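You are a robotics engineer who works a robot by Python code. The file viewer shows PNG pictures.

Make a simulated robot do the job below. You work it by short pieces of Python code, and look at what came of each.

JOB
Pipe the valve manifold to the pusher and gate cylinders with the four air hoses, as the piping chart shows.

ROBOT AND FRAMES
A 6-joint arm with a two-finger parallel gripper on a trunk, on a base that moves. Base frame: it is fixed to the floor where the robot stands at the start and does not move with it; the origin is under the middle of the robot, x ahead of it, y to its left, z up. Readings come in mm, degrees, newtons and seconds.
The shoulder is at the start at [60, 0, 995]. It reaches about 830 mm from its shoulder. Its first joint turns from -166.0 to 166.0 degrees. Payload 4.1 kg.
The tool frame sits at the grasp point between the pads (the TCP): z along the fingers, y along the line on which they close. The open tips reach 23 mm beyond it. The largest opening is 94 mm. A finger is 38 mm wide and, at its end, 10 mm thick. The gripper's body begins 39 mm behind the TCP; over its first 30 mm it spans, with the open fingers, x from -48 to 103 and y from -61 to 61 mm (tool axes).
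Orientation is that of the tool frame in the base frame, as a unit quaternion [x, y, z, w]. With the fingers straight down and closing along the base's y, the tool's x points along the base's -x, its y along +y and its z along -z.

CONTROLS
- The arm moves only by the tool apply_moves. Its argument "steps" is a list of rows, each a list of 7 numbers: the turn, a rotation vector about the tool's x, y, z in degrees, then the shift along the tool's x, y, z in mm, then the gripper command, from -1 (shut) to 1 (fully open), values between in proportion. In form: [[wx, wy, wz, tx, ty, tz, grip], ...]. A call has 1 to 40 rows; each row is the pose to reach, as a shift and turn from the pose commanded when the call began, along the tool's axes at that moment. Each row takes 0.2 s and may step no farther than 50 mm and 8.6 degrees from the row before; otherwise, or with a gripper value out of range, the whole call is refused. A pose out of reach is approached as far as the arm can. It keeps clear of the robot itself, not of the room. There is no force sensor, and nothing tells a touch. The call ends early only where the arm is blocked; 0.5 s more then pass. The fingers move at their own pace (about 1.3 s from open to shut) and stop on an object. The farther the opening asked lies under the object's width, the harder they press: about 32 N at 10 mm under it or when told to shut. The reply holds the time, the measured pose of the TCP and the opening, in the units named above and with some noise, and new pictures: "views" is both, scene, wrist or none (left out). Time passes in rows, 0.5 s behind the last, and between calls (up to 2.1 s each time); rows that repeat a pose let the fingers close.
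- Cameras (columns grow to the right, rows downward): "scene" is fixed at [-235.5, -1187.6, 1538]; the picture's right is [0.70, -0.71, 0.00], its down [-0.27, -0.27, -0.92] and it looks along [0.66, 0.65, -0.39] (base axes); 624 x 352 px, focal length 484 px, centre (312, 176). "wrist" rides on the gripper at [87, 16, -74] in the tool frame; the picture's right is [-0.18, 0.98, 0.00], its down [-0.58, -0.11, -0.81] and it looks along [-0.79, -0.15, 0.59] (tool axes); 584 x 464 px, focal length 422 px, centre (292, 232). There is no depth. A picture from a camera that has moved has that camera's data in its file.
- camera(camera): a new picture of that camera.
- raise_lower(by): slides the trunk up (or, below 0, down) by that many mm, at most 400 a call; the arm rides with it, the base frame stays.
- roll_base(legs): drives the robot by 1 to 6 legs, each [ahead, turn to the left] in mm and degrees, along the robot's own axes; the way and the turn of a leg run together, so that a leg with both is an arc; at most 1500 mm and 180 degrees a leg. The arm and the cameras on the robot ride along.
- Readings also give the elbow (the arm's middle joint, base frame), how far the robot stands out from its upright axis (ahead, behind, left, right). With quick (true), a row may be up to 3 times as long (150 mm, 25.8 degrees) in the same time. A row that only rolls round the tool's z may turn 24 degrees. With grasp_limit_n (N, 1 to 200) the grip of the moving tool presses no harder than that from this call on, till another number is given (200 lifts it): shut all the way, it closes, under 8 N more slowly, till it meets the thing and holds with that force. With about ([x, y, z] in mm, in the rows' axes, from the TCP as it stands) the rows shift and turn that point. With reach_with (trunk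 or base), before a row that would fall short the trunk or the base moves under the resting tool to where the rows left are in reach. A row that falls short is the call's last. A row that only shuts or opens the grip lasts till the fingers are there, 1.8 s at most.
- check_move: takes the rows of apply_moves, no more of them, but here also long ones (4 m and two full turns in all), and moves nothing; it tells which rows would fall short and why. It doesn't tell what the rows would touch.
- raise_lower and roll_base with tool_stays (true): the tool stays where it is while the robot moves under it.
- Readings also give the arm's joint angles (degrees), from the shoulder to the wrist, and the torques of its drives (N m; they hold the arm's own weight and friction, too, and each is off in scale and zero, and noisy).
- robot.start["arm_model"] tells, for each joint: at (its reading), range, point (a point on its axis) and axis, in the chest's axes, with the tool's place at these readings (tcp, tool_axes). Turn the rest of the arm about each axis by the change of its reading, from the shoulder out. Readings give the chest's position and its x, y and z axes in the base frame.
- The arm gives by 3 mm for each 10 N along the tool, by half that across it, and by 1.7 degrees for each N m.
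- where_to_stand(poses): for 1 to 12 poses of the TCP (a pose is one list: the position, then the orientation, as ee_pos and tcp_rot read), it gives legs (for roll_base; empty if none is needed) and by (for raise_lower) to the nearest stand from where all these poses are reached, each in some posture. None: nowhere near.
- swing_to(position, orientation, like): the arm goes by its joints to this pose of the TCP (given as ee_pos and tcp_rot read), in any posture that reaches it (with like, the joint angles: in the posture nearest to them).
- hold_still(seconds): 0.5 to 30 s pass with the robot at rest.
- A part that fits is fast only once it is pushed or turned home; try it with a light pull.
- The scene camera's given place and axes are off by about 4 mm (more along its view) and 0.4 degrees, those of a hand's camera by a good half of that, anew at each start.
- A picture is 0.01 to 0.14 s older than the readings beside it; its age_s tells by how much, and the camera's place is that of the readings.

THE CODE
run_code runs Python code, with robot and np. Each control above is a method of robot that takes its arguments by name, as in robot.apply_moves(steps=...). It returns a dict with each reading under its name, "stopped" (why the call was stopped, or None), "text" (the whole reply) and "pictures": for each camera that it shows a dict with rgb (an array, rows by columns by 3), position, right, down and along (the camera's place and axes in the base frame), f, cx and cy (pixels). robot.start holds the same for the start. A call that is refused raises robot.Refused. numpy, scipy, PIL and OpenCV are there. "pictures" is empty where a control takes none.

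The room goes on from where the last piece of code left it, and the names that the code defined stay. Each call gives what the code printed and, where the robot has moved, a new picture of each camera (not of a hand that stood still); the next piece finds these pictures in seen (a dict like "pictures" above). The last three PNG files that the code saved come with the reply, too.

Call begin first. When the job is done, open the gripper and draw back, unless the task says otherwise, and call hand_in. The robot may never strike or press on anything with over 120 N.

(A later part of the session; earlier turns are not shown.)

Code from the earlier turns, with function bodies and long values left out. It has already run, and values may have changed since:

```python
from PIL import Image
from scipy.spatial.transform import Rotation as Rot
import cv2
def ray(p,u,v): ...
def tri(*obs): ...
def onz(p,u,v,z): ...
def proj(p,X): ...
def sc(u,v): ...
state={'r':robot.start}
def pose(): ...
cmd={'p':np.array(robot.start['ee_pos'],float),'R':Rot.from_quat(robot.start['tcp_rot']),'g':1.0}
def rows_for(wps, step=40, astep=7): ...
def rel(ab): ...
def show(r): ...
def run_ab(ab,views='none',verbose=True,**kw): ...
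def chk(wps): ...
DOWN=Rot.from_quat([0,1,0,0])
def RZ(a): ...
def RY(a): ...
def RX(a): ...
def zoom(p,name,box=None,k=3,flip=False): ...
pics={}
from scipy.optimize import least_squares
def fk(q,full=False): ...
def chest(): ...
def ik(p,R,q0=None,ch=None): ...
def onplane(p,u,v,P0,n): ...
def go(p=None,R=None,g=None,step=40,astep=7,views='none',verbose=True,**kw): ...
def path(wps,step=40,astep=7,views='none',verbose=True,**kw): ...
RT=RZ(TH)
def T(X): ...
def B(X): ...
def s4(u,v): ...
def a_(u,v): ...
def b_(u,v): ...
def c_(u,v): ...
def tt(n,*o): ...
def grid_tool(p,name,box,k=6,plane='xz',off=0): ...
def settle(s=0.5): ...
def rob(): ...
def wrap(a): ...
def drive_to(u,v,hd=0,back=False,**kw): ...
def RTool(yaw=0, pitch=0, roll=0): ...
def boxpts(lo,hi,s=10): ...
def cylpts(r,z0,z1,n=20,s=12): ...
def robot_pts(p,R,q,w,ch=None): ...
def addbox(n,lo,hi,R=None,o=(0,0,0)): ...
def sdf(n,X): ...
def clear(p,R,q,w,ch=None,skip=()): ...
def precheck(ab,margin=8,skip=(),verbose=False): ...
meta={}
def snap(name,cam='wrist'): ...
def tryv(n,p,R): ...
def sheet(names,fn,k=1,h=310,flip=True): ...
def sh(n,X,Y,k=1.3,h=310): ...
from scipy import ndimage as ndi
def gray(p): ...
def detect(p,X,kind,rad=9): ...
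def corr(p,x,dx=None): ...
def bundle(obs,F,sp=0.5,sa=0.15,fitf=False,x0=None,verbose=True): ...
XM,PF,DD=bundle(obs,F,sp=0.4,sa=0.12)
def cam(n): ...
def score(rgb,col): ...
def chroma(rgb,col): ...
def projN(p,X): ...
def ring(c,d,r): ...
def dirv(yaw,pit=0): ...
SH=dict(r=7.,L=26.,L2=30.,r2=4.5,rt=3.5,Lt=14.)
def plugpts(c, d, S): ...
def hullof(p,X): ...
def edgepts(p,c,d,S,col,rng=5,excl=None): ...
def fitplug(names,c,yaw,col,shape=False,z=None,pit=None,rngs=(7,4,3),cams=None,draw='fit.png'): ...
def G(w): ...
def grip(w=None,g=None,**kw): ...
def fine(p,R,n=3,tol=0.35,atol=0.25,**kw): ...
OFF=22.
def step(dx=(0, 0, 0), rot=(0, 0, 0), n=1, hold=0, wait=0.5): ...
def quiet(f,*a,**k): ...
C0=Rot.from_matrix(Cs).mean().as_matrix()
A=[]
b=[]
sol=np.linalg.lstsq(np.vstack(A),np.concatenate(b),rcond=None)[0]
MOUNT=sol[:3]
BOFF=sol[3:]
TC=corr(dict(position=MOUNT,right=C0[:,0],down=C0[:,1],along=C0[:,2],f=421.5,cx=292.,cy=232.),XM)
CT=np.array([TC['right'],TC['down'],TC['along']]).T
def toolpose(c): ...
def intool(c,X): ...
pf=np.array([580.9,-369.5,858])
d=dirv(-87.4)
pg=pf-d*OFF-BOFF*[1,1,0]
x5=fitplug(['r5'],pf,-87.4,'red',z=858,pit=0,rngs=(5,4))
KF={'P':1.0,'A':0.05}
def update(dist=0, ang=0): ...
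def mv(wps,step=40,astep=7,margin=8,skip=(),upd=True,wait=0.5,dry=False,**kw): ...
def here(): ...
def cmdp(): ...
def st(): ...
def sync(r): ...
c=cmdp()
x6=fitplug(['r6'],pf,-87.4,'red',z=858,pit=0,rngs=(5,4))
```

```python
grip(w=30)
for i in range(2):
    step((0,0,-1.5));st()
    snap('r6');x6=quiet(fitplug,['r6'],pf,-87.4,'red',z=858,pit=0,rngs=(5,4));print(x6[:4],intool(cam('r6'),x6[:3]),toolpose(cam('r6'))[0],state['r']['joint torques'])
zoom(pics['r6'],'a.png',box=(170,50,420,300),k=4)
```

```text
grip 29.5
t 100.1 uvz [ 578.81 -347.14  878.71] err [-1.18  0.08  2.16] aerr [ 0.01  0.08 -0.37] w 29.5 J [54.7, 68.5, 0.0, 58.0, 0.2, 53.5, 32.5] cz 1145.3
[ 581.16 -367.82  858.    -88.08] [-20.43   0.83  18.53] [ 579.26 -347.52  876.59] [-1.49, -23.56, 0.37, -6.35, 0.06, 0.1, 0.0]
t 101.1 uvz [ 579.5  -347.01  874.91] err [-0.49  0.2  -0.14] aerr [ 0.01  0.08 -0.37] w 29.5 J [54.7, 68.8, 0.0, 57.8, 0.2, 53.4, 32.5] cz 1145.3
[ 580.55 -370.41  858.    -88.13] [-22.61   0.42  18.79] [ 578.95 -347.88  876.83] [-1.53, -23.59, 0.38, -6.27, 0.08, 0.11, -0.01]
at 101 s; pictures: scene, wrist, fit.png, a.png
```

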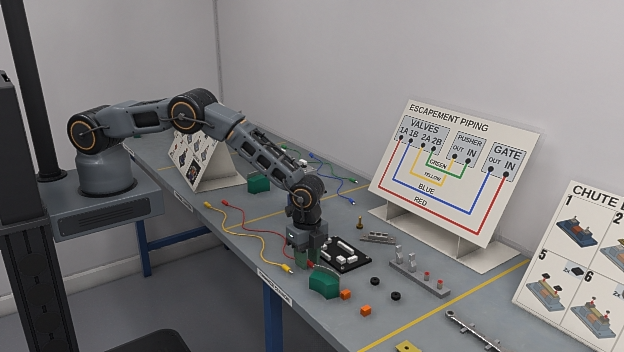

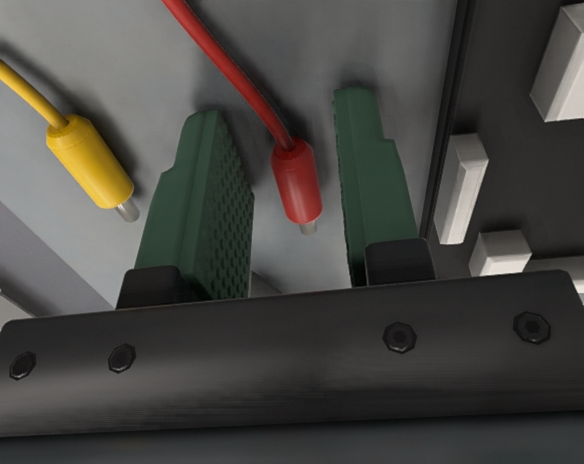

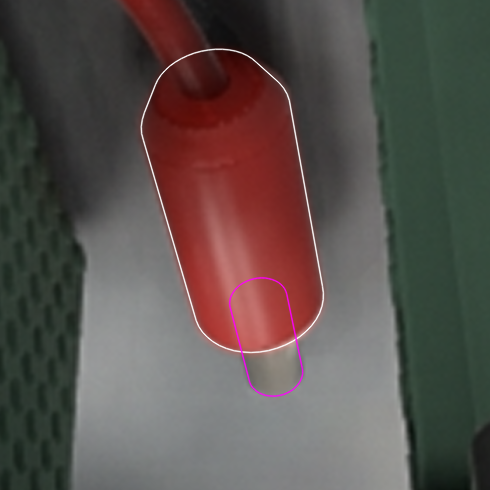

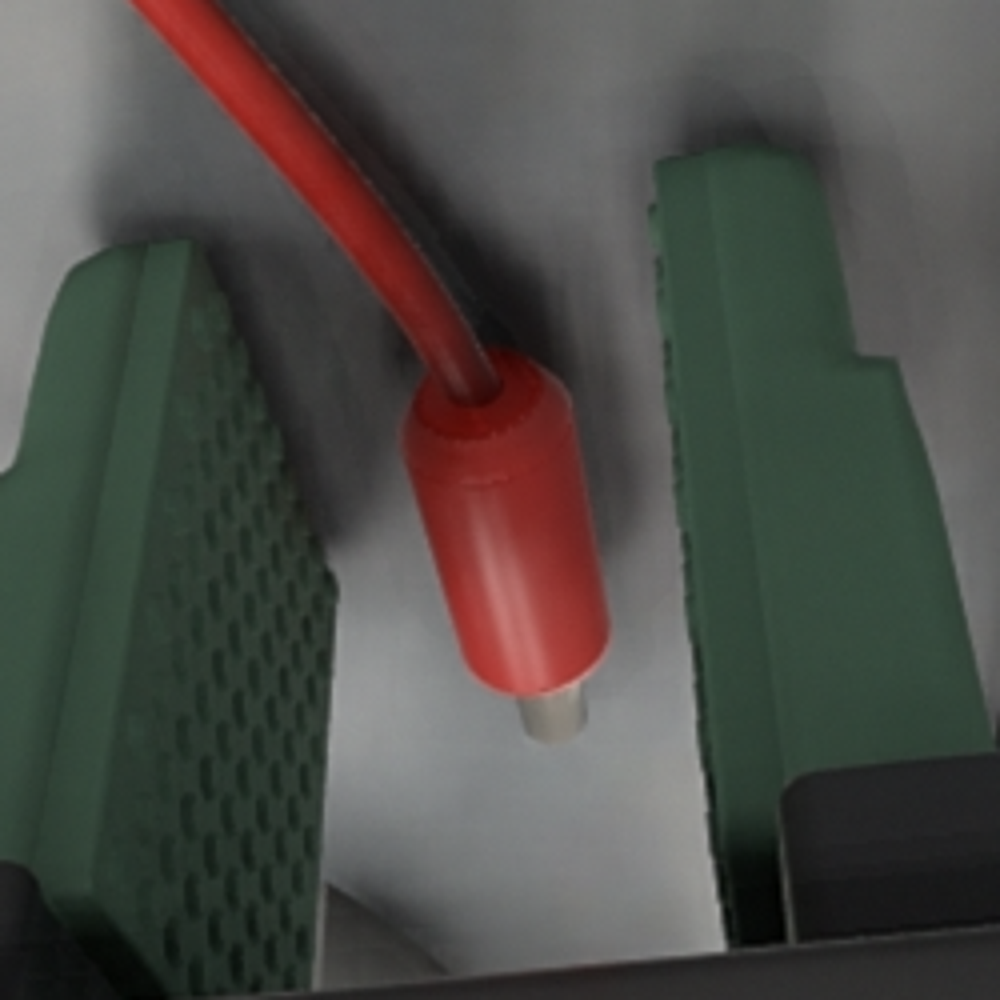

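```python
def vcam(n):
    R=(RT*DOWN);q=dict(pics[n]);q.update(position=R.apply(TC['position']),right=R.apply(TC['right']),down=R.apply(TC['down']),along=R.apply(TC['along']));return q
for n in ['r4','r5','r6']:
    z0={'r4':-47,'r5':-25,'r6':-18}[n]
    fitplug([n],np.array([22,0,z0]),0,'red',pit=0,rngs=(6,4,3),cams=[vcam(n)],draw=None)
grip(g=-1);snap('r7')
c=cmdp();mv([([c[0],c[1],915],)],step=10,margin=-2);snap('r8')
def pair(names,fn,box=(230,90,350,270),k=5):
    Image.fromarray(np.hstack([cv2.resize(pics[n]['rgb'][box[1]:box[3],box[0]:box[2]],None,fx=k,fy=k,interpolation=cv2.INTER_CUBIC) for n in names])).save(fn)
pair(['r6','r7','r8'],'a.png',k=4)
```

```text
red front [ 21.67  -0.65 -47.53] yaw,pitch [ 0.2 -0. ] shape [ 6.2 24.2 27.5  4.6] n 134 med 0.13
red front [ 21.92   1.14 -25.15] yaw,pitch [ 0.27 -0.  ] shape [ 6.2 24.2 27.5  4.6] n 139 med 0.13
red front [ 21.38   0.63 -17.57] yaw,pitch [-1.03 -0.  ] shape [ 6.2 24.2 27.5  4.6] n 141 med 0.13
grip 11.7
  clearance (9.8, 'fing', 'table', 0)
t 104.4 uvz [ 577.78 -348.14  917.91] err [-2.21 -0.93  2.91] aerr [ 0.01  0.08 -0.37] w 11.7 J [54.7, 63.7, 0.0, 60.1, 0.2, 56.3, 32.5] cz 1145.3
at 104 s; pictures: scene, wrist, a.png
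```

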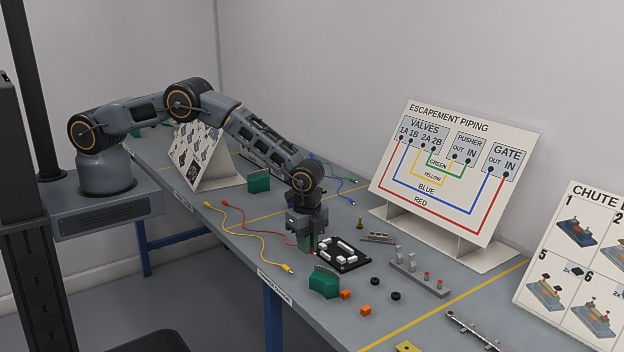

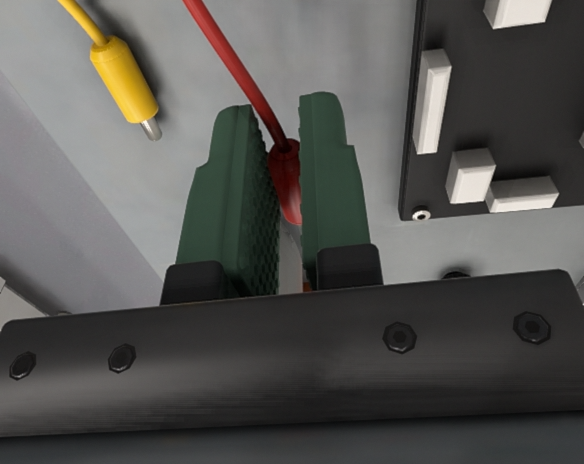

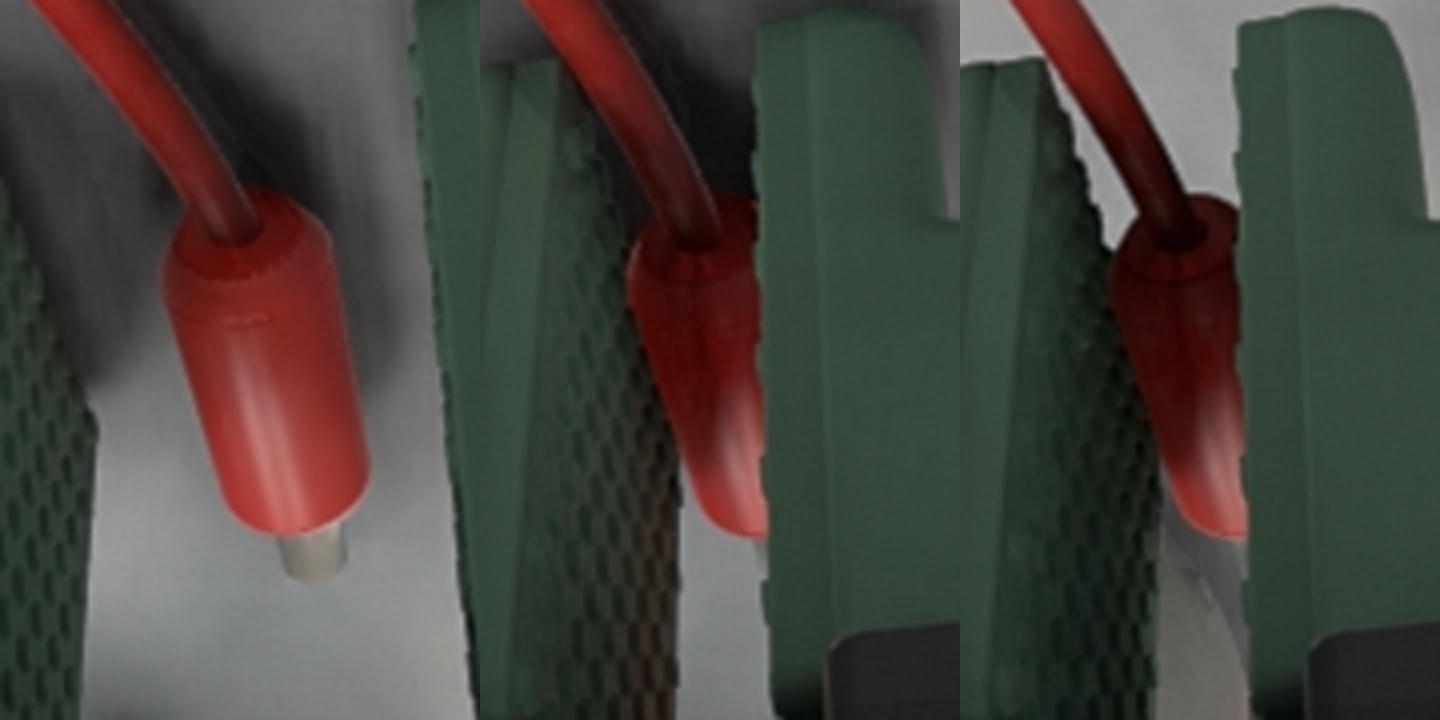

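```python
mv([([585,-290,980],RTool(-87)),([600,-130,1030],RTool(-70)),([620,0,1030],RTool(-25)),([700,16,990],RTool(0))],step=25,astep=5)
snap('i0')
zoom(snap('sc','scene'),'b.png',box=(170,110,370,290),k=5)
```

```text
clearance (35.1, 'fing', 'pcb', 0)
t 110.7 uvz [700.35  16.57 990.11] err [0.35 0.57 0.11] aerr [-0.31  0.37  0.27] w 11.7 J [14.7, 36.8, 0.0, 96.9, 0.1, 46.7, -14.4] cz 1145.3
at 112 s; pictures: scene, wrist, b.png
```

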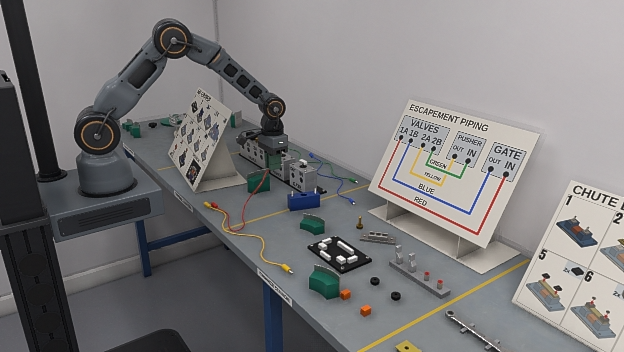

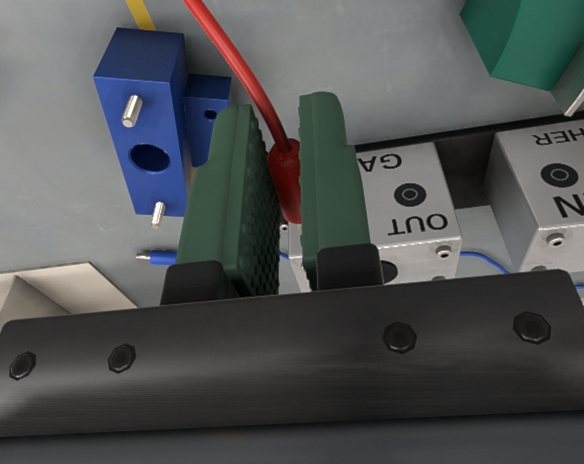

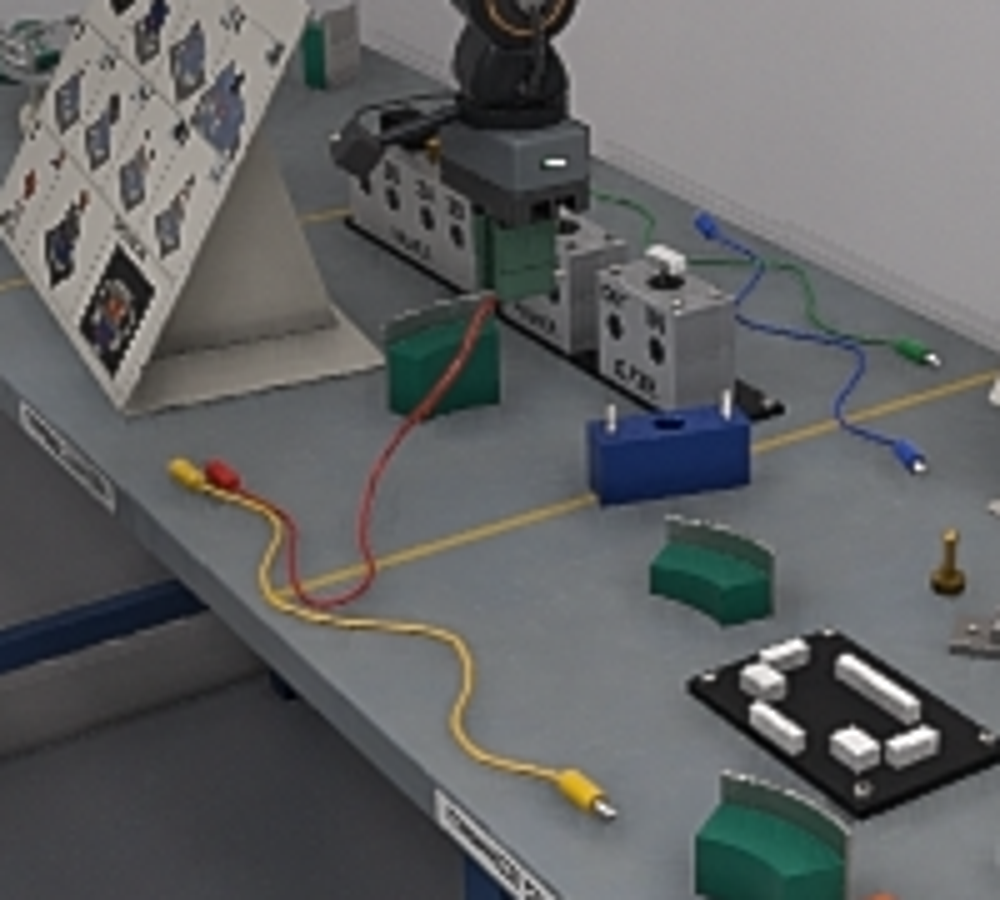

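```python
YAWF=0.29
mv([([750,16,960],RTool(YAWF)),([755,16,917],),([762,16,917],)],step=15)
zoom(snap('i1'),'a.png',k=2,flip=True)
```

```text
clearance (11.9, 'ebox', 'knobs', 7)
t 114.1 uvz [760.06  15.84 916.31] err [-1.94 -0.16 -0.69] aerr [ 0.02  0.23 -0.35] w 11.7 J [13.1, 53.8, 0.0, 79.9, -0.2, 46.4, -13.4] cz 1145.3
at 114 s; pictures: scene, wrist, a.png
```

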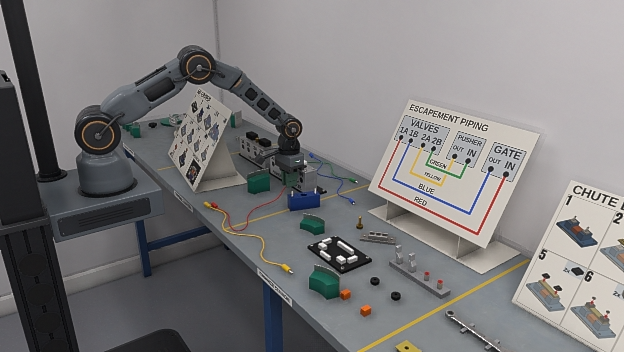

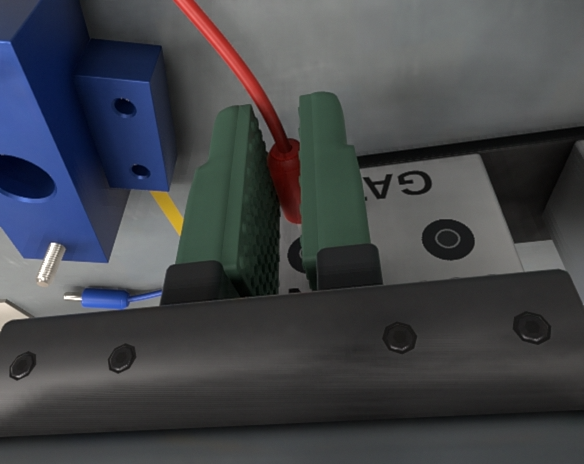

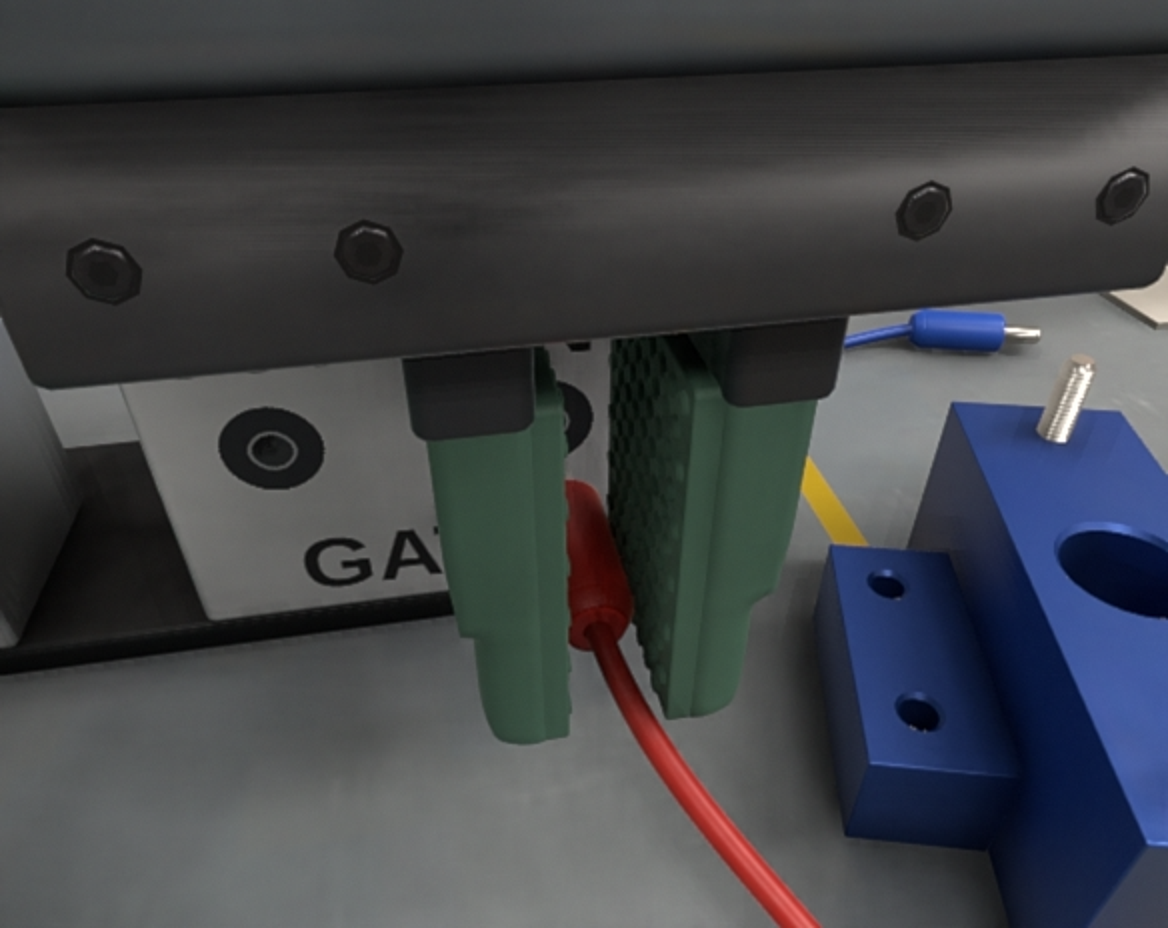

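```python
NF=dirv(YAWF);TV=np.array([-NF[1],NF[0],0]);ZV=np.array([0,0,1.])
PORT={'GI':np.array([805.8,16.1,899.65]),'GO':np.array([805.55,66.1,899.65]),'PI':np.array([805.15,146.1,899.65]),'PO':np.array([804.9,196.1,899.65])}
def ring_edges(p,C,Rr,rng=2.5):
    g=gray(p);rgb=p['rgb'].astype(np.float32);sat=rgb.max(2)-rgb.min(2);out=[]
    for a in np.linspace(0,2*np.pi,72,endpoint=False):
        rs=np.linspace(Rr-rng,Rr+rng,51);L=projN(p,B(C+np.outer(rs,np.cos(a)*TV+np.sin(a)*ZV)))
        if L.min()<2 or L[:,0].max()>581 or L[:,1].max()>461: continue
        v=ndi.map_coordinates(g,[L[:,1]-.5,L[:,0]-.5],order=1);s=ndi.map_coordinates(sat,[L[:,1]-.5,L[:,0]-.5],order=1)
        lo,hi=v[:8].mean(),v[-8:].mean()
        if hi<lo*1.7 or hi-lo<25 or s.max()>16 or v[-8:].std()>5 or v[:8].std()>5: continue
        m=(lo+hi)/2;j=np.nonzero((v[:-1]<m)&(v[1:]>=m))[0]
        if len(j)!=1: continue
        j=j[0];t=(m-v[j])/(v[j+1]-v[j]);out.append(L[j]*(1-t)+L[j+1]*t)
    return np.array(out).reshape(-1,2)
def onface(p,E,C):
    d=p['along']+np.outer((E[:,0]-p['cx'])/p['f'],p['right'])+np.outer((E[:,1]-p['cy'])/p['f'],p['down'])
    o=T(p['position']);d=T(d);X=o+d*(((C-o)@NF)/(d@NF))[:,None];return np.c_[(X-C)@TV,(X-C)@ZV]
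for n,k in [('c5','GI'),('c5','GO'),('c4','GO'),('c4','PI'),('c2','GO'),('c3','PI'),('c3','PO'),('c2','PO'),('c1','GI'),('c11','GI')]:
    p=corr(pics[n],XM,DD[n]);E=ring_edges(p,PORT[k],9.)
    if len(E)<20: print(n,k,len(E));continue
    q=onface(p,E,PORT[k]);s=least_squares(lambda x:np.linalg.norm(q-x[:2],axis=1)-x[2],[0,0,9],loss='soft_l1',f_scale=.1);print(n,k,len(E),s.x,s.fun.std().round(3))
```

```text
c5 GI 72 [-0.02 -0.18  8.94] 0.075
c5 GO 72 [ 0.03 -0.13  8.95] 0.061
c4 GO 72 [ 0.07 -0.12  8.96] 0.073
c4 PI 72 [-0.05 -0.    8.94] 0.07
c2 GO 72 [ 0.24 -0.22  8.92] 0.065
c3 PI 72 [0.01 0.03 8.93] 0.085
c3 PO 72 [0.07 0.09 8.91] 0.082
c2 PO 71 [-0.1   0.11  8.82] 0.123
c1 GI 72 [-0.06 -0.17  8.9 ] 0.06
c11 GI 72 [ 0.06 -0.39  8.92] 0.09
at 114 s; pictures: none, as the robot has not moved
```

```python
for k in PORT: PORT[k][2]=899.55
RR=8.97
def shiftcam(p,x):
    q=dict(p);R=Rot.from_rotvec(np.radians(x[3:6]))
    q.update(position=p['position']+B(x[:3]),right=R.apply(p['right']),down=R.apply(p['down']),along=R.apply(p['along']));return q
def localize(n,keys):
    p=cam(n);x=np.zeros(6)
    for rng in (3.5,2.0):
        E={k:ring_edges(shiftcam(p,x),PORT[k],RR,rng) for k in keys}
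        def f(x):
            q=shiftcam(p,x)
            return np.concatenate([(np.linalg.norm(onface(q,E[k],PORT[k]),axis=1)-RR)/0.2 for k in keys if len(E[k])]+[x[:3]/0.9,x[3:]/0.13])
        s=least_squares(f,x,loss='soft_l1',f_scale=1.5);x=s.x
    sd=np.sqrt(np.diag(np.linalg.inv(s.jac.T@s.jac)))
    print('  loc',{k:len(e) for k,e in E.items()},'shift',x,'sd',sd[:3],'res',(s.fun[:-6].std()*.2).round(3))
    return shiftcam(p,x)
def report(c,key):
    p,R=toolpose(c);fr=p+R.apply(HELD['front']);d=R.apply(HELD['dir']);tip=fr+d*SH['Lt']
    e=tip-PORT[key];e=np.array([e@NF,e@TV,e[2]])
    print('  tip-port (in,left,up)',e,'front gap',round(float((PORT[key]-fr)@NF),2),'axis yaw,pitch',np.degrees([d@TV,d[2]]))
    return e
xh=fitplug(['r8'],np.array([21.5,0,-17.5]),0,'red',z=-17.5,pit=0,rngs=(4,3),cams=[vcam('r8')],draw='a.png')
xh=fitplug(['i1'],np.array([21.5,0,-17.5]),0,'red',z=-17.5,pit=0,rngs=(4,3),cams=[vcam('i1')],draw='b.png')
HELD=dict(front=np.array([-21.5,0.2,17.5]),dir=np.array([-1.,0,0]))
c=localize('i1',['GI','GO']);e=report(c,'GI')
```

```text
red front [ 21.96   0.01 -17.5 ] yaw,pitch [ 0.26 -0.  ] shape [ 6.2 24.2 27.5  4.6] n 78 med 0.16
red front [ 21.84   0.02 -17.5 ] yaw,pitch [ 0.18 -0.  ] shape [ 6.2 24.2 27.5  4.6] n 78 med 0.21
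  loc {'GI': 26, 'GO': 72} shift [ 0.72 -0.32 -2.29  0.02 -0.04 -0.07] sd [0.24 0.35 0.29] res 0.056
  tip-port (in,left,up) [-12.66   1.06  -1.  ] front gap 24.66 axis yaw,pitch [ 0.23 -0.15]
at 114 s; pictures: a.png, b.png
```

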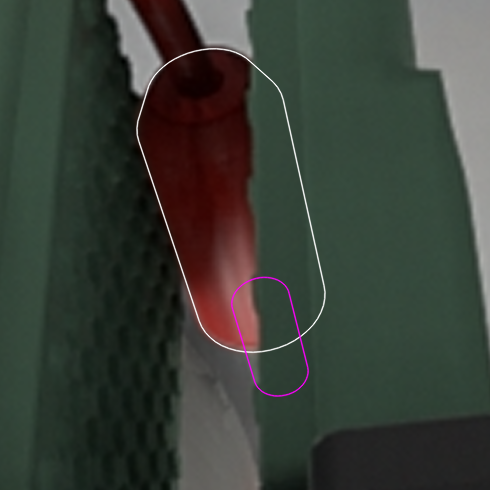

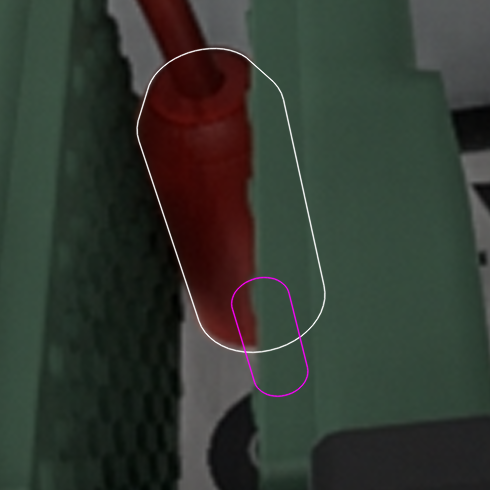

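```python
HELD=dict(front=np.array([-21.7,0.05,17.5]),dir=np.array([-1.,0,0]))
def face_vec(e): return e[0]*NF+e[1]*TV+e[2]*ZV
def look(key,loc):
    snap('i');c=loc('i');return report(c,key)
locG=lambda n:localize(n,['GI','GO'])
step(face_vec([6,-1.0,1.0]),n=2);e=look('GI',locG)
step(face_vec([-3.5-e[0],-e[1]*.7,-e[2]*.7]),n=2);e=look('GI',locG)
```

```text
loc {'GI': 21, 'GO': 72} shift [ 0.7   0.45 -1.02  0.   -0.06 -0.01] sd [0.25 0.33 0.28] res 0.049
  tip-port (in,left,up) [-4.84 -0.09  0.98] front gap 16.84 axis yaw,pitch [ 0.32 -0.19]
  loc {'GI': 17, 'GO': 72} shift [ 0.69  0.29 -1.04 -0.04 -0.07  0.  ] sd [0.26 0.33 0.28] res 0.055
  tip-port (in,left,up) [-3.41  0.21  0.52] front gap 15.41 axis yaw,pitch [ 0.32 -0.07]
at 116 s; pictures: scene, wrist
```

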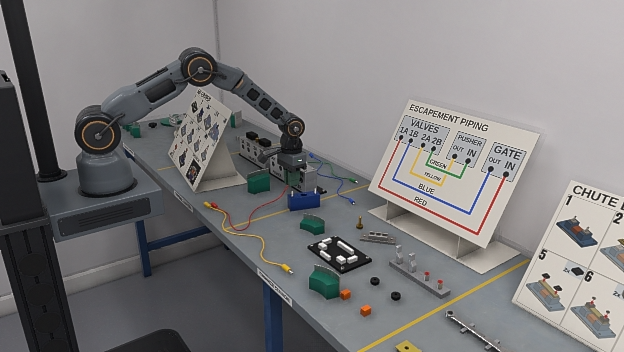

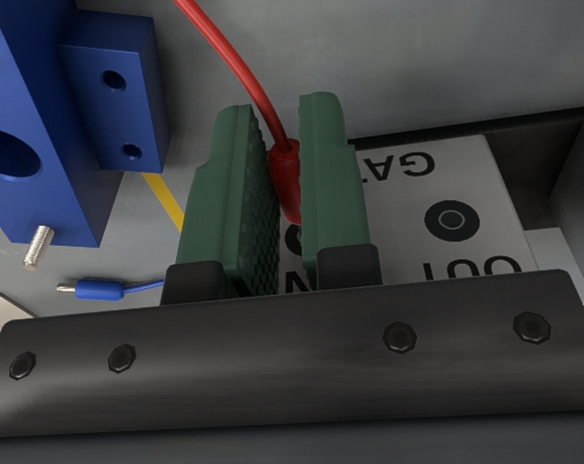

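```python
def held_fit(n,col,z,yaw0=0):
    s=1 if yaw0==0 else -1
    x=quiet(fitplug,[n],np.array([s*21.7,0,-z]),yaw0,col,z=-z,pit=0,rngs=(5,3),cams=[vcam(n)],draw=None);return x[[0,1,3]]
tot=0
for i in range(3):
    step(face_vec([3,0,-0.2 if i==0 else 0]));tot+=3;e=look('GI',locG);print(tot,'held',held_fit('i','red',17.5),state['r']['joint torques'])
```

```text
loc {'GI': 11, 'GO': 72} shift [-0.36  0.16 -0.89 -0.02 -0.04 -0.02] sd [0.29 0.32 0.26] res 0.057
  tip-port (in,left,up) [-1.35  0.55  0.71] front gap 13.35 axis yaw,pitch [ 0.3  -0.28]
3 held [21.8   0.04  0.35] [-2.33, -22.15, 0.39, -6.73, 0.24, -0.56, -0.03]
  loc {'GI': 7, 'GO': 72} shift [ 0.83 -0.22 -0.43 -0.08 -0.06  0.02] sd [0.37 0.33 0.27] res 0.051
  tip-port (in,left,up) [1.5  0.44 1.29] front gap 10.5 axis yaw,pitch [ 0.24 -0.  ]
6 held [21.63 -0.07 -0.  ] [-2.23, -20.34, 0.39, -6.23, 0.19, -0.44, -0.03]
  loc {'GI': 7, 'GO': 72} shift [ 0.49  0.01 -1.48 -0.04 -0.02  0.03] sd [0.36 0.32 0.26] res 0.049
  tip-port (in,left,up) [4.82 0.42 1.32] front gap 7.18 axis yaw,pitch [ 0.27 -0.24]
9 held [21.66 -0.11 -0.17] [-2.43, -21.59, 0.4, -7.22, 0.24, -0.88, -0.01]
at 120 s; pictures: scene, wrist
```

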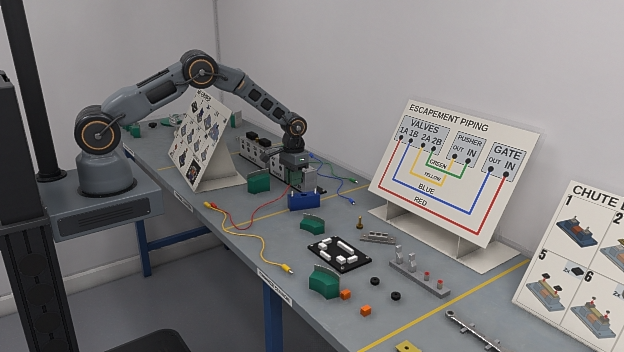

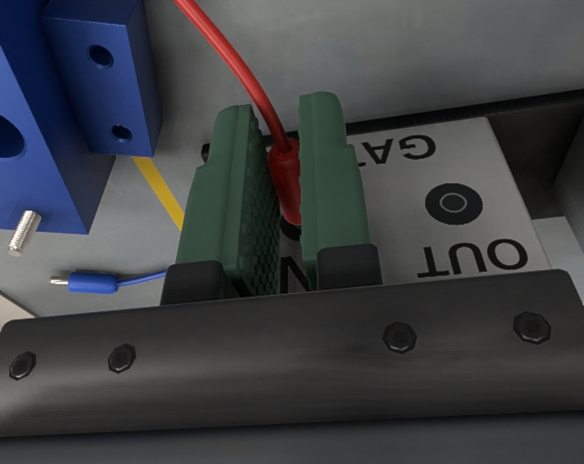

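```python
for i in range(3):
    step(face_vec([3,0,-0.8 if i==0 else 0]));tot+=3;e=look('GI',locG);print(tot,'held',held_fit('i','red',17.5),state['r']['joint torques'])
```

```text
loc {'GI': 4, 'GO': 72} shift [ 0.38  0.17 -1.89 -0.05 -0.02  0.04] sd [0.36 0.32 0.27] res 0.049
  tip-port (in,left,up) [5.98 0.42 1.31] front gap 6.02 axis yaw,pitch [ 0.26 -0.28]
12 held [21.69 -0.13 -0.25] [-3.69, -21.17, 0.41, -8.01, 0.48, -1.62, -0.03]
  loc {'GI': 2, 'GO': 72} shift [ 0.57 -0.91 -0.74 -0.03 -0.06 -0.03] sd [0.39 0.32 0.28] res 0.062
  tip-port (in,left,up) [9.12 0.46 1.12] front gap 2.88 axis yaw,pitch [-0.01 -0.3 ]
15 held [21.89 -0.09 -0.1 ] [-4.33, -20.97, 0.34, -7.64, 0.6, -1.37, -0.09]
  loc {'GI': 0, 'GO': 72} shift [ 0.59 -0.25  0.27 -0.02 -0.06  0.01] sd [0.41 0.31 0.29] res 0.05
  tip-port (in,left,up) [10.86  0.49  1.05] front gap 1.14 axis yaw,pitch [ 0.28 -0.38]
18 held [21.9  -0.15 -0.27] [-2.91, -21.53, 0.36, -8.92, 0.34, -2.25, -0.02]
at 123 s; pictures: scene, wrist
```

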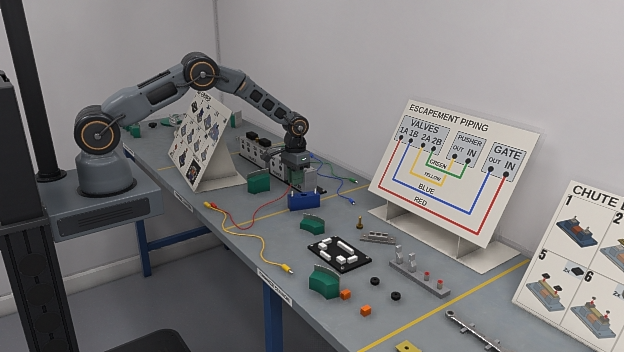

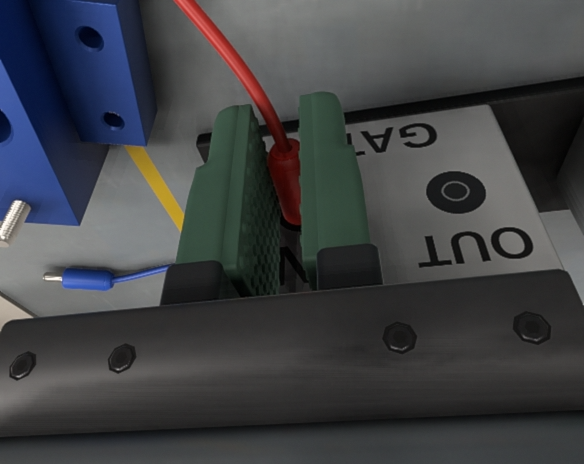

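```python
for i in range(3):
    step(face_vec([2,0,0]));tot+=2;e=look('GI',locG);print(tot,'held',held_fit('i','red',17.5),state['r']['joint torques'])
    if abs(state['r']['joint torques'][5])>5: break
```

```text
loc {'GI': 0, 'GO': 72} shift [ 0.48  0.46 -1.35 -0.   -0.02  0.04] sd [0.4  0.31 0.3 ] res 0.044
  tip-port (in,left,up) [10.78  0.45  1.19] front gap 1.22 axis yaw,pitch [ 0.24 -0.74]
20 held [21.89 -0.14 -0.22] [-5.02, -23.33, 0.4, -11.64, 0.76, -3.75, 0.0]
  loc {'GI': 0, 'GO': 72} shift [ 0.57  0.12 -1.1  -0.01 -0.04  0.02] sd [0.4  0.31 0.3 ] res 0.052
  tip-port (in,left,up) [10.98  0.48  0.74] front gap 1.02 axis yaw,pitch [ 0.2  -1.25]
22 held [21.8  -0.22 -0.41] [-5.61, -24.23, 0.39, -13.34, 0.94, -4.8, -0.02]
  loc {'GI': 0, 'GO': 72} shift [ 0.85 -0.39 -2.02 -0.03 -0.02 -0.01] sd [0.4  0.31 0.3 ] res 0.05
  tip-port (in,left,up) [11.03  0.46  0.61] front gap 0.97 axis yaw,pitch [ 0.17 -1.45]
24 held [21.71 -0.32 -0.76] [-6.21, -25.75, 0.36, -14.36, 1.09, -5.29, -0.05]
at 126 s; pictures: scene, wrist
```

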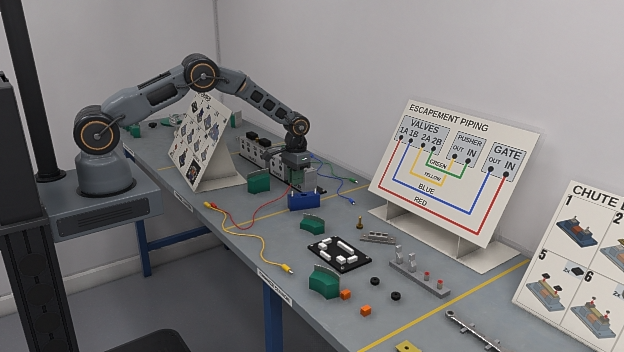

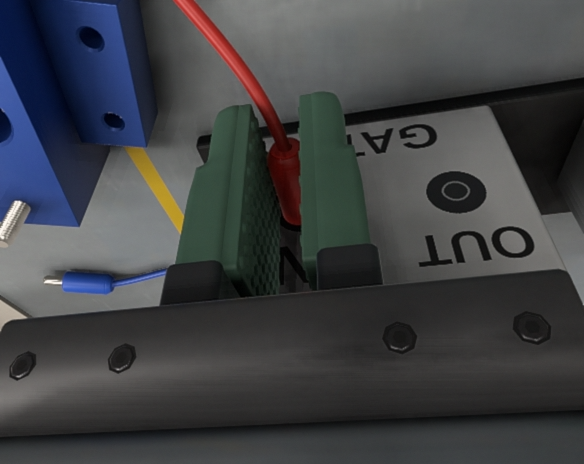

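```python
for dx in (-8,-2,-1.5):
    step(face_vec([dx,0,0]),n=2);tot+=dx;e=look('GI',locG);print(tot,'held',held_fit('i','red',17.5),state['r']['joint torques'])
```

```text
loc {'GI': 0, 'GO': 72} shift [ 1.54  0.38 -0.51 -0.   -0.07  0.02] sd [0.43 0.31 0.29] res 0.044
  tip-port (in,left,up) [10.96  0.47  0.67] front gap 1.04 axis yaw,pitch [ 0.35 -0.57]
16 held [21.72 -0.26 -0.59] [-1.28, -21.23, 0.45, -7.49, 0.06, -1.52, -0.02]
  loc {'GI': 0, 'GO': 72} shift [-0.42  0.06 -1.2  -0.    0.03  0.03] sd [0.39 0.31 0.3 ] res 0.047
  tip-port (in,left,up) [11.05  0.49  0.5 ] front gap 0.95 axis yaw,pitch [ 0.41 -0.25]
14 held [21.69 -0.28 -0.62] [-0.78, -21.45, 0.37, -6.56, -0.11, -0.53, 0.02]
  loc {'GI': 1, 'GO': 72} shift [ 0.52  0.07 -1.08 -0.03 -0.03  0.02] sd [0.38 0.31 0.28] res 0.045
  tip-port (in,left,up) [10.9   0.45  0.7 ] front gap 1.1 axis yaw,pitch [0.36 0.13]
12.5 held [21.7  -0.26 -0.58] [-0.54, -19.17, 0.37, -4.21, -0.18, 0.64, 0.01]
at 129 s; pictures: scene, wrist
```

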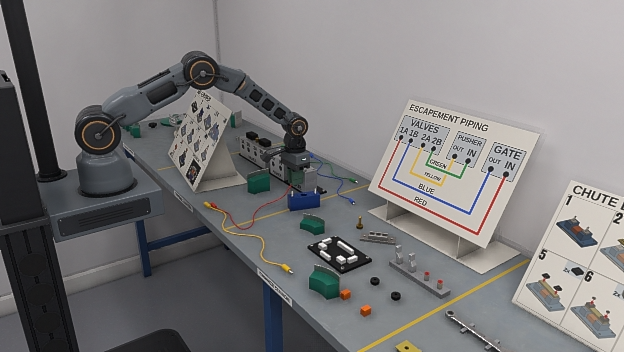

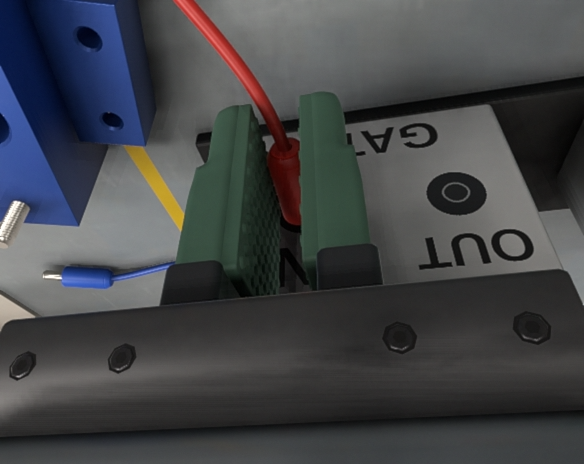

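```python
for dx in (-1.2,6,-3):
    step(face_vec([dx,0,0]),n=2);tot+=dx;e=look('GI',locG);print(tot,'held',held_fit('i','red',17.5),state['r']['joint torques'])
grip(w=30);snap('k0')
c=cmdp();mv([([c[0]-3,c[1],c[2]+25],),([c[0]-10,c[1],975],)],step=10,margin=3)
mv([([780,30,1010],RTool(-60))]);snap('k1')
zoom(pics['k0'],'a.png',box=(170,50,500,300),k=3,flip=True);zoom(pics['k1'],'b.png',box=(150,0,480,250),k=4,flip=True)
```

```text
loc {'GI': 0, 'GO': 72} shift [ 0.58 -0.   -1.07 -0.02 -0.03  0.01] sd [0.4  0.3  0.29] res 0.046
  tip-port (in,left,up) [10.91  0.47  0.65] front gap 1.09 axis yaw,pitch [0.28 0.15]
11.3 held [21.7  -0.24 -0.52] [-0.92, -19.2, 0.34, -4.02, -0.12, 1.23, 0.0]
  loc {'GI': 0, 'GO': 72} shift [ 1.54 -0.27 -1.89 -0.03 -0.04 -0.01] sd [0.42 0.31 0.3 ] res 0.045
  tip-port (in,left,up) [10.94  0.45  0.66] front gap 1.06 axis yaw,pitch [ 0.2 -0.5]
17.3 held [21.71 -0.27 -0.56] [-3.63, -20.98, 0.32, -8.01, 0.47, -1.82, -0.01]
  loc {'GI': 0, 'GO': 72} shift [ 0.98  1.16 -0.36  0.02 -0.05  0.05] sd [0.41 0.32 0.29] res 0.047
  tip-port (in,left,up) [10.96  0.46  0.63] front gap 1.04 axis yaw,pitch [ 0.26 -0.14]
14.3 held [21.72 -0.28 -0.59] [-2.45, -20.08, 0.36, -6.35, 0.24, -0.66, -0.05]
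grip 29.4
  clearance (3.8, 'fing', 'gate', 0)
t 136.1 uvz [773.32  17.87 976.71] err [0.48 2.76 1.71] aerr [ 0.13  0.14 -0.12] w 29.4 J [12.7, 49.4, 0.0, 76.3, -0.2, 54.4, -12.9] cz 1144.4
  clearance (15.8, 'fing', 'knobs', 4)
t 138.7 uvz [ 778.97   30.29 1008.71] err [-1.03  0.29 -1.29] aerr [-0.23 -0.12 -0.1 ] w 29.4 J [11.3, 46.7, 0.0, 75.1, 0.2, 58.0, 48.8] cz 1144.4
at 139 s; pictures: scene, wrist, a.png, b.png
```

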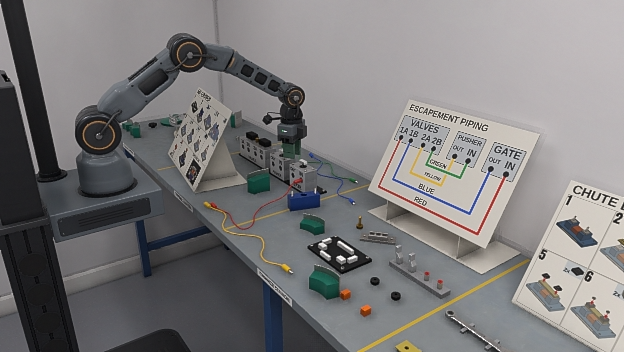

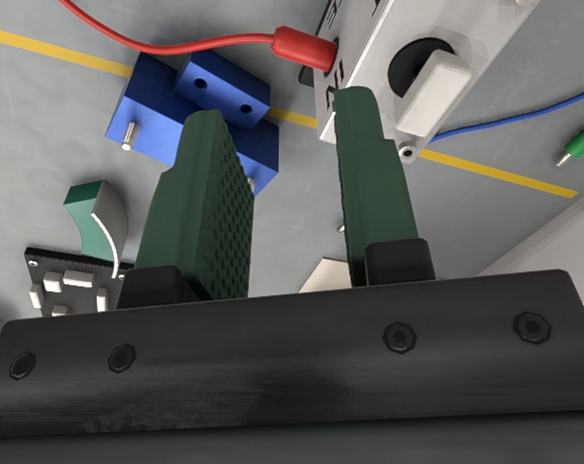

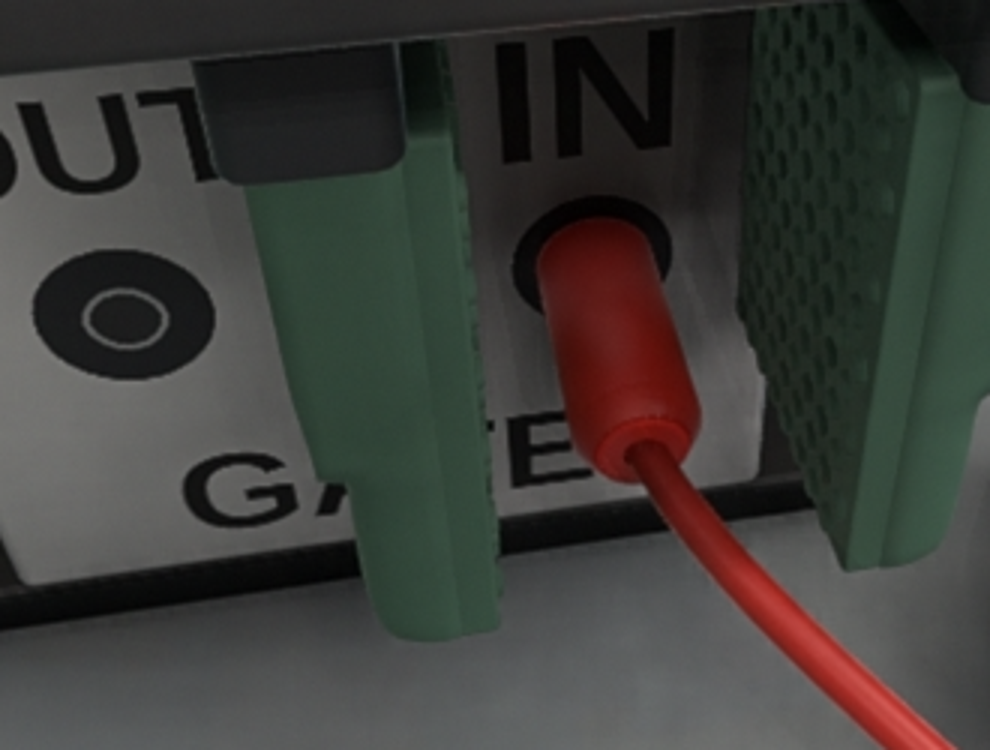

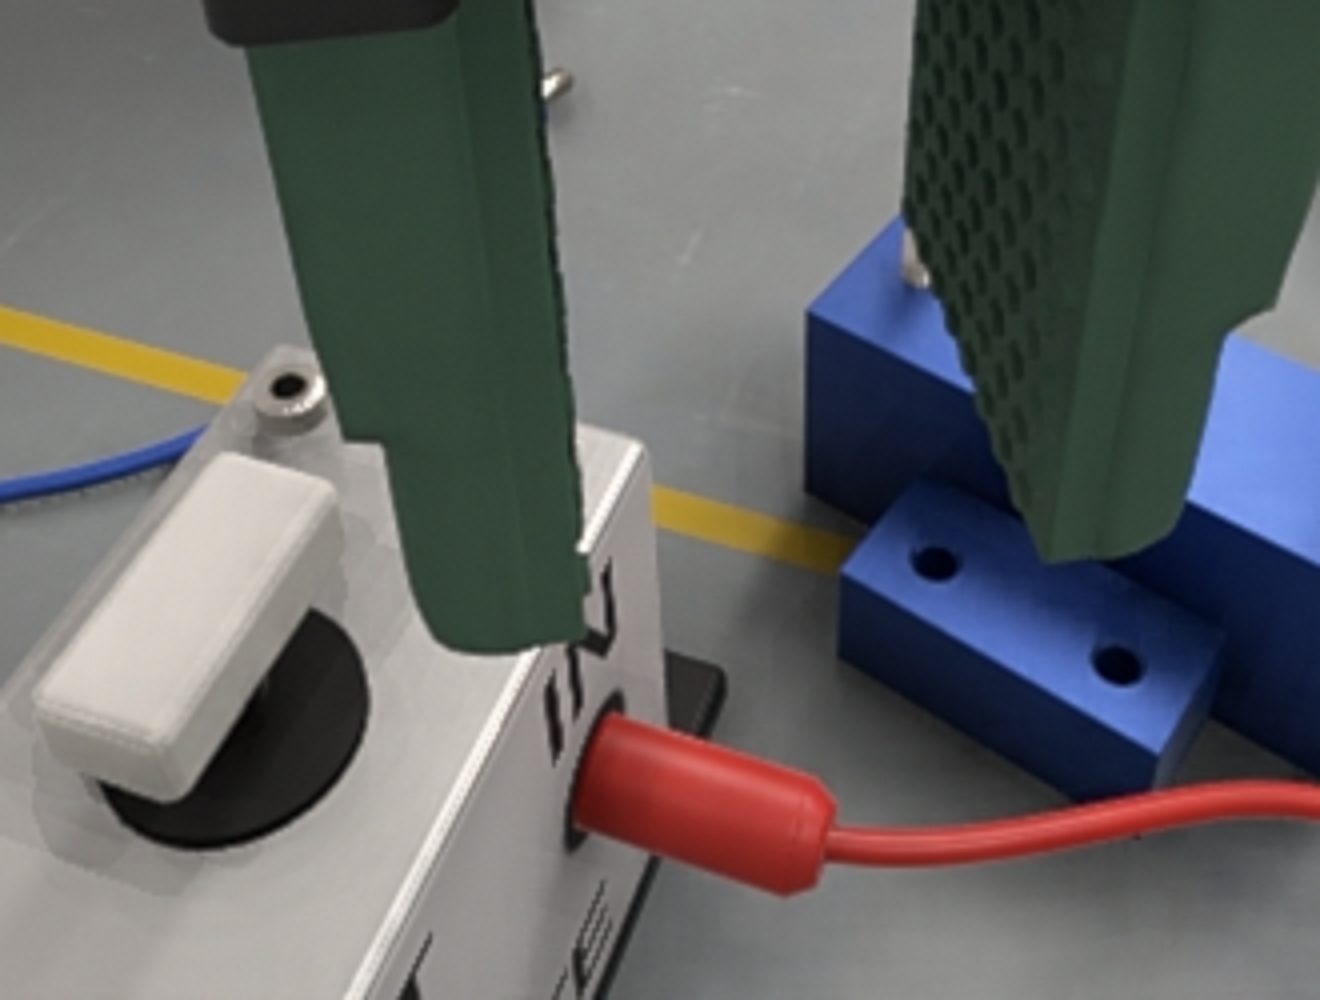

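```python
mv([([700,30,1060],RTool(-75)),([560,110,1060],RTool(-90)),([535,140,1020],RTool(-90))],margin=12,dry=True)
```

```text
clearance (17.3, 'cam', 'board', 5)
at 139 s; pictures: none, as the robot has not moved
```

```python
mv([([700,30,1060],RTool(-30)),([470,40,1040],RTool(0),G(60))],margin=12);snap('f1')
mv([([520,20,980],RTool(70))],margin=12);snap('f2')
sheet(['f1','f2'],'s.png',1.4)
```

```text
clearance (41.1, 'fing', 'knobs', 0)
t 142.0 uvz [ 467.68   40.67 1042.21] err [-2.32  0.67  2.21] aerr [0.15 0.33 0.04] w 59.3 J [22.3, -3.7, 0.0, 145.0, -0.4, 39.0, -21.7] cz 1144.4
  clearance (104.8, 'fing', 'table', 10)
t 145.3 uvz [522.56  19.73 980.21] err [ 2.56 -0.27  0.21] aerr [-0.06  0.1   0.27] w 59.3 J [22.1, 15.9, 0.0, 135.7, -0.1, 28.4, -91.7] cz 1144.4
at 145 s; pictures: scene, wrist, s.png
```

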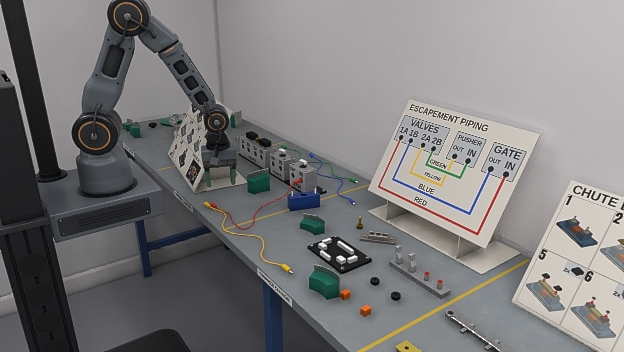

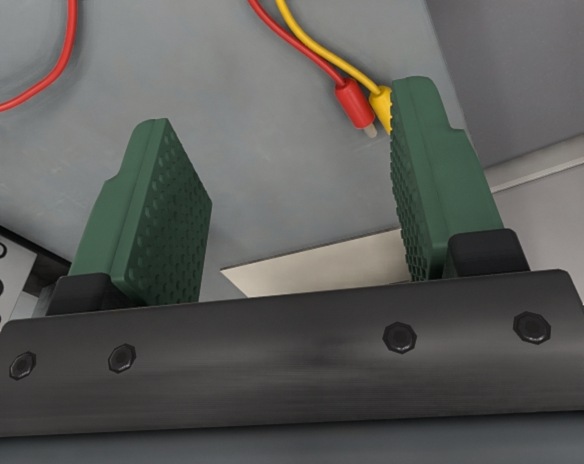

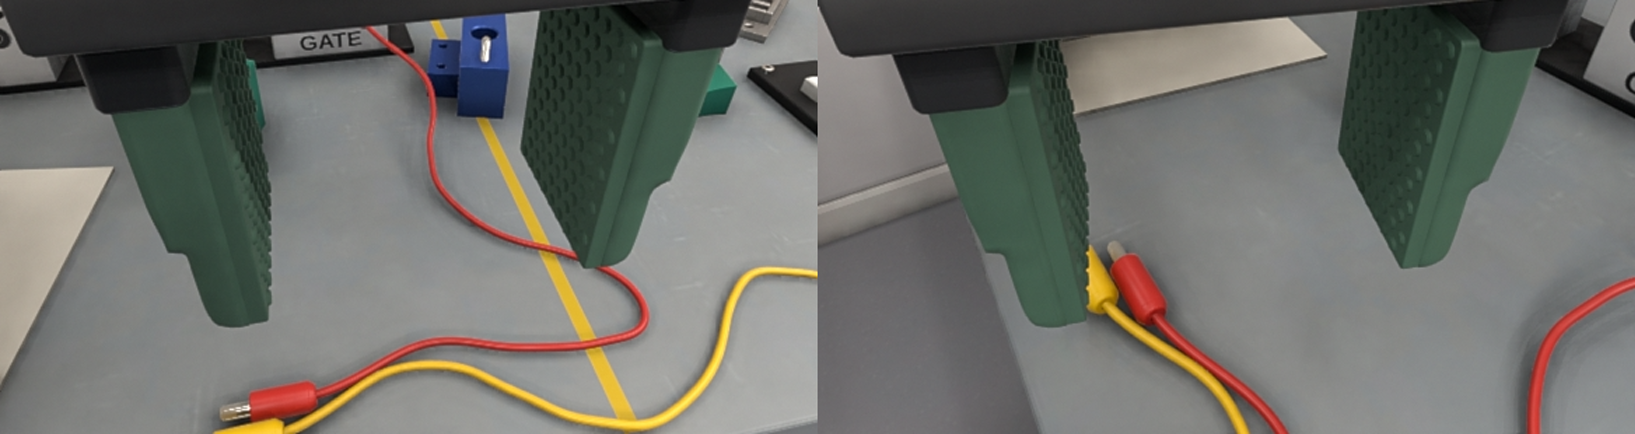

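```python
def shc(n,X,Y,k=1.4,h=310): return (cam(n),584-(X%(584*k))/k,h-(Y%(h*k))/k)
print('red');
for X,Y in [(222,412),(316,392),(370,367),(410,347),(440,341),(490,346),(550,347),(600,343),(638,332),(645,310),(610,270),(540,247),(470,218),(433,165)]: print(T(onz(*shc('f1',X,Y),855)))
print('yellow')
for X,Y in [(288,428),(340,398),(390,372),(425,365),(470,373),(520,397),(570,417),(630,424),(690,395),(725,330)]: print(T(onz(*shc('f1',X,Y),855)))
print('easel base',T(onz(*shc('f1',112,168),853)),T(onz(*shc('f1',0,385),853)),T(onz(*shc('f1',0,170),853)))
```

```text
red
[522.33 113.75 855.  ]
[523.59  72.93 855.  ]
[530.77  47.56 855.  ]
[537.19  27.41 855.  ]
[537.57  12.6  855.  ]
[530.53 -10.31 855.  ]
[524.67 -38.34 855.  ]
[522.14 -62.76 855.  ]
[524.14 -83.63 855.  ]
[534.89 -93.21 855.  ]
[561.26 -87.11 855.  ]
[583.29 -55.73 855.  ]
[611.68 -23.04 855.  ]
[661.02 -11.8  855.  ]
yellow
[510.1   85.68 855.  ]
[518.86  62.63 855.  ]
[526.64  38.83 855.  ]
[526.95  22.27 855.  ]
[519.27   2.74 855.  ]
[504.3  -16.12 855.  ]
[491.89 -34.47 855.  ]
[484.28 -58.6  855.  ]
[490.94 -91.04 855.  ]
[ 517.16 -126.12  855.  ]
easel base [699.43 194.36 853.  ] [554.89 214.22 853.  ] [710.97 265.46 853.  ]
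at 145 s; pictures: none, as the robot has not moved
```

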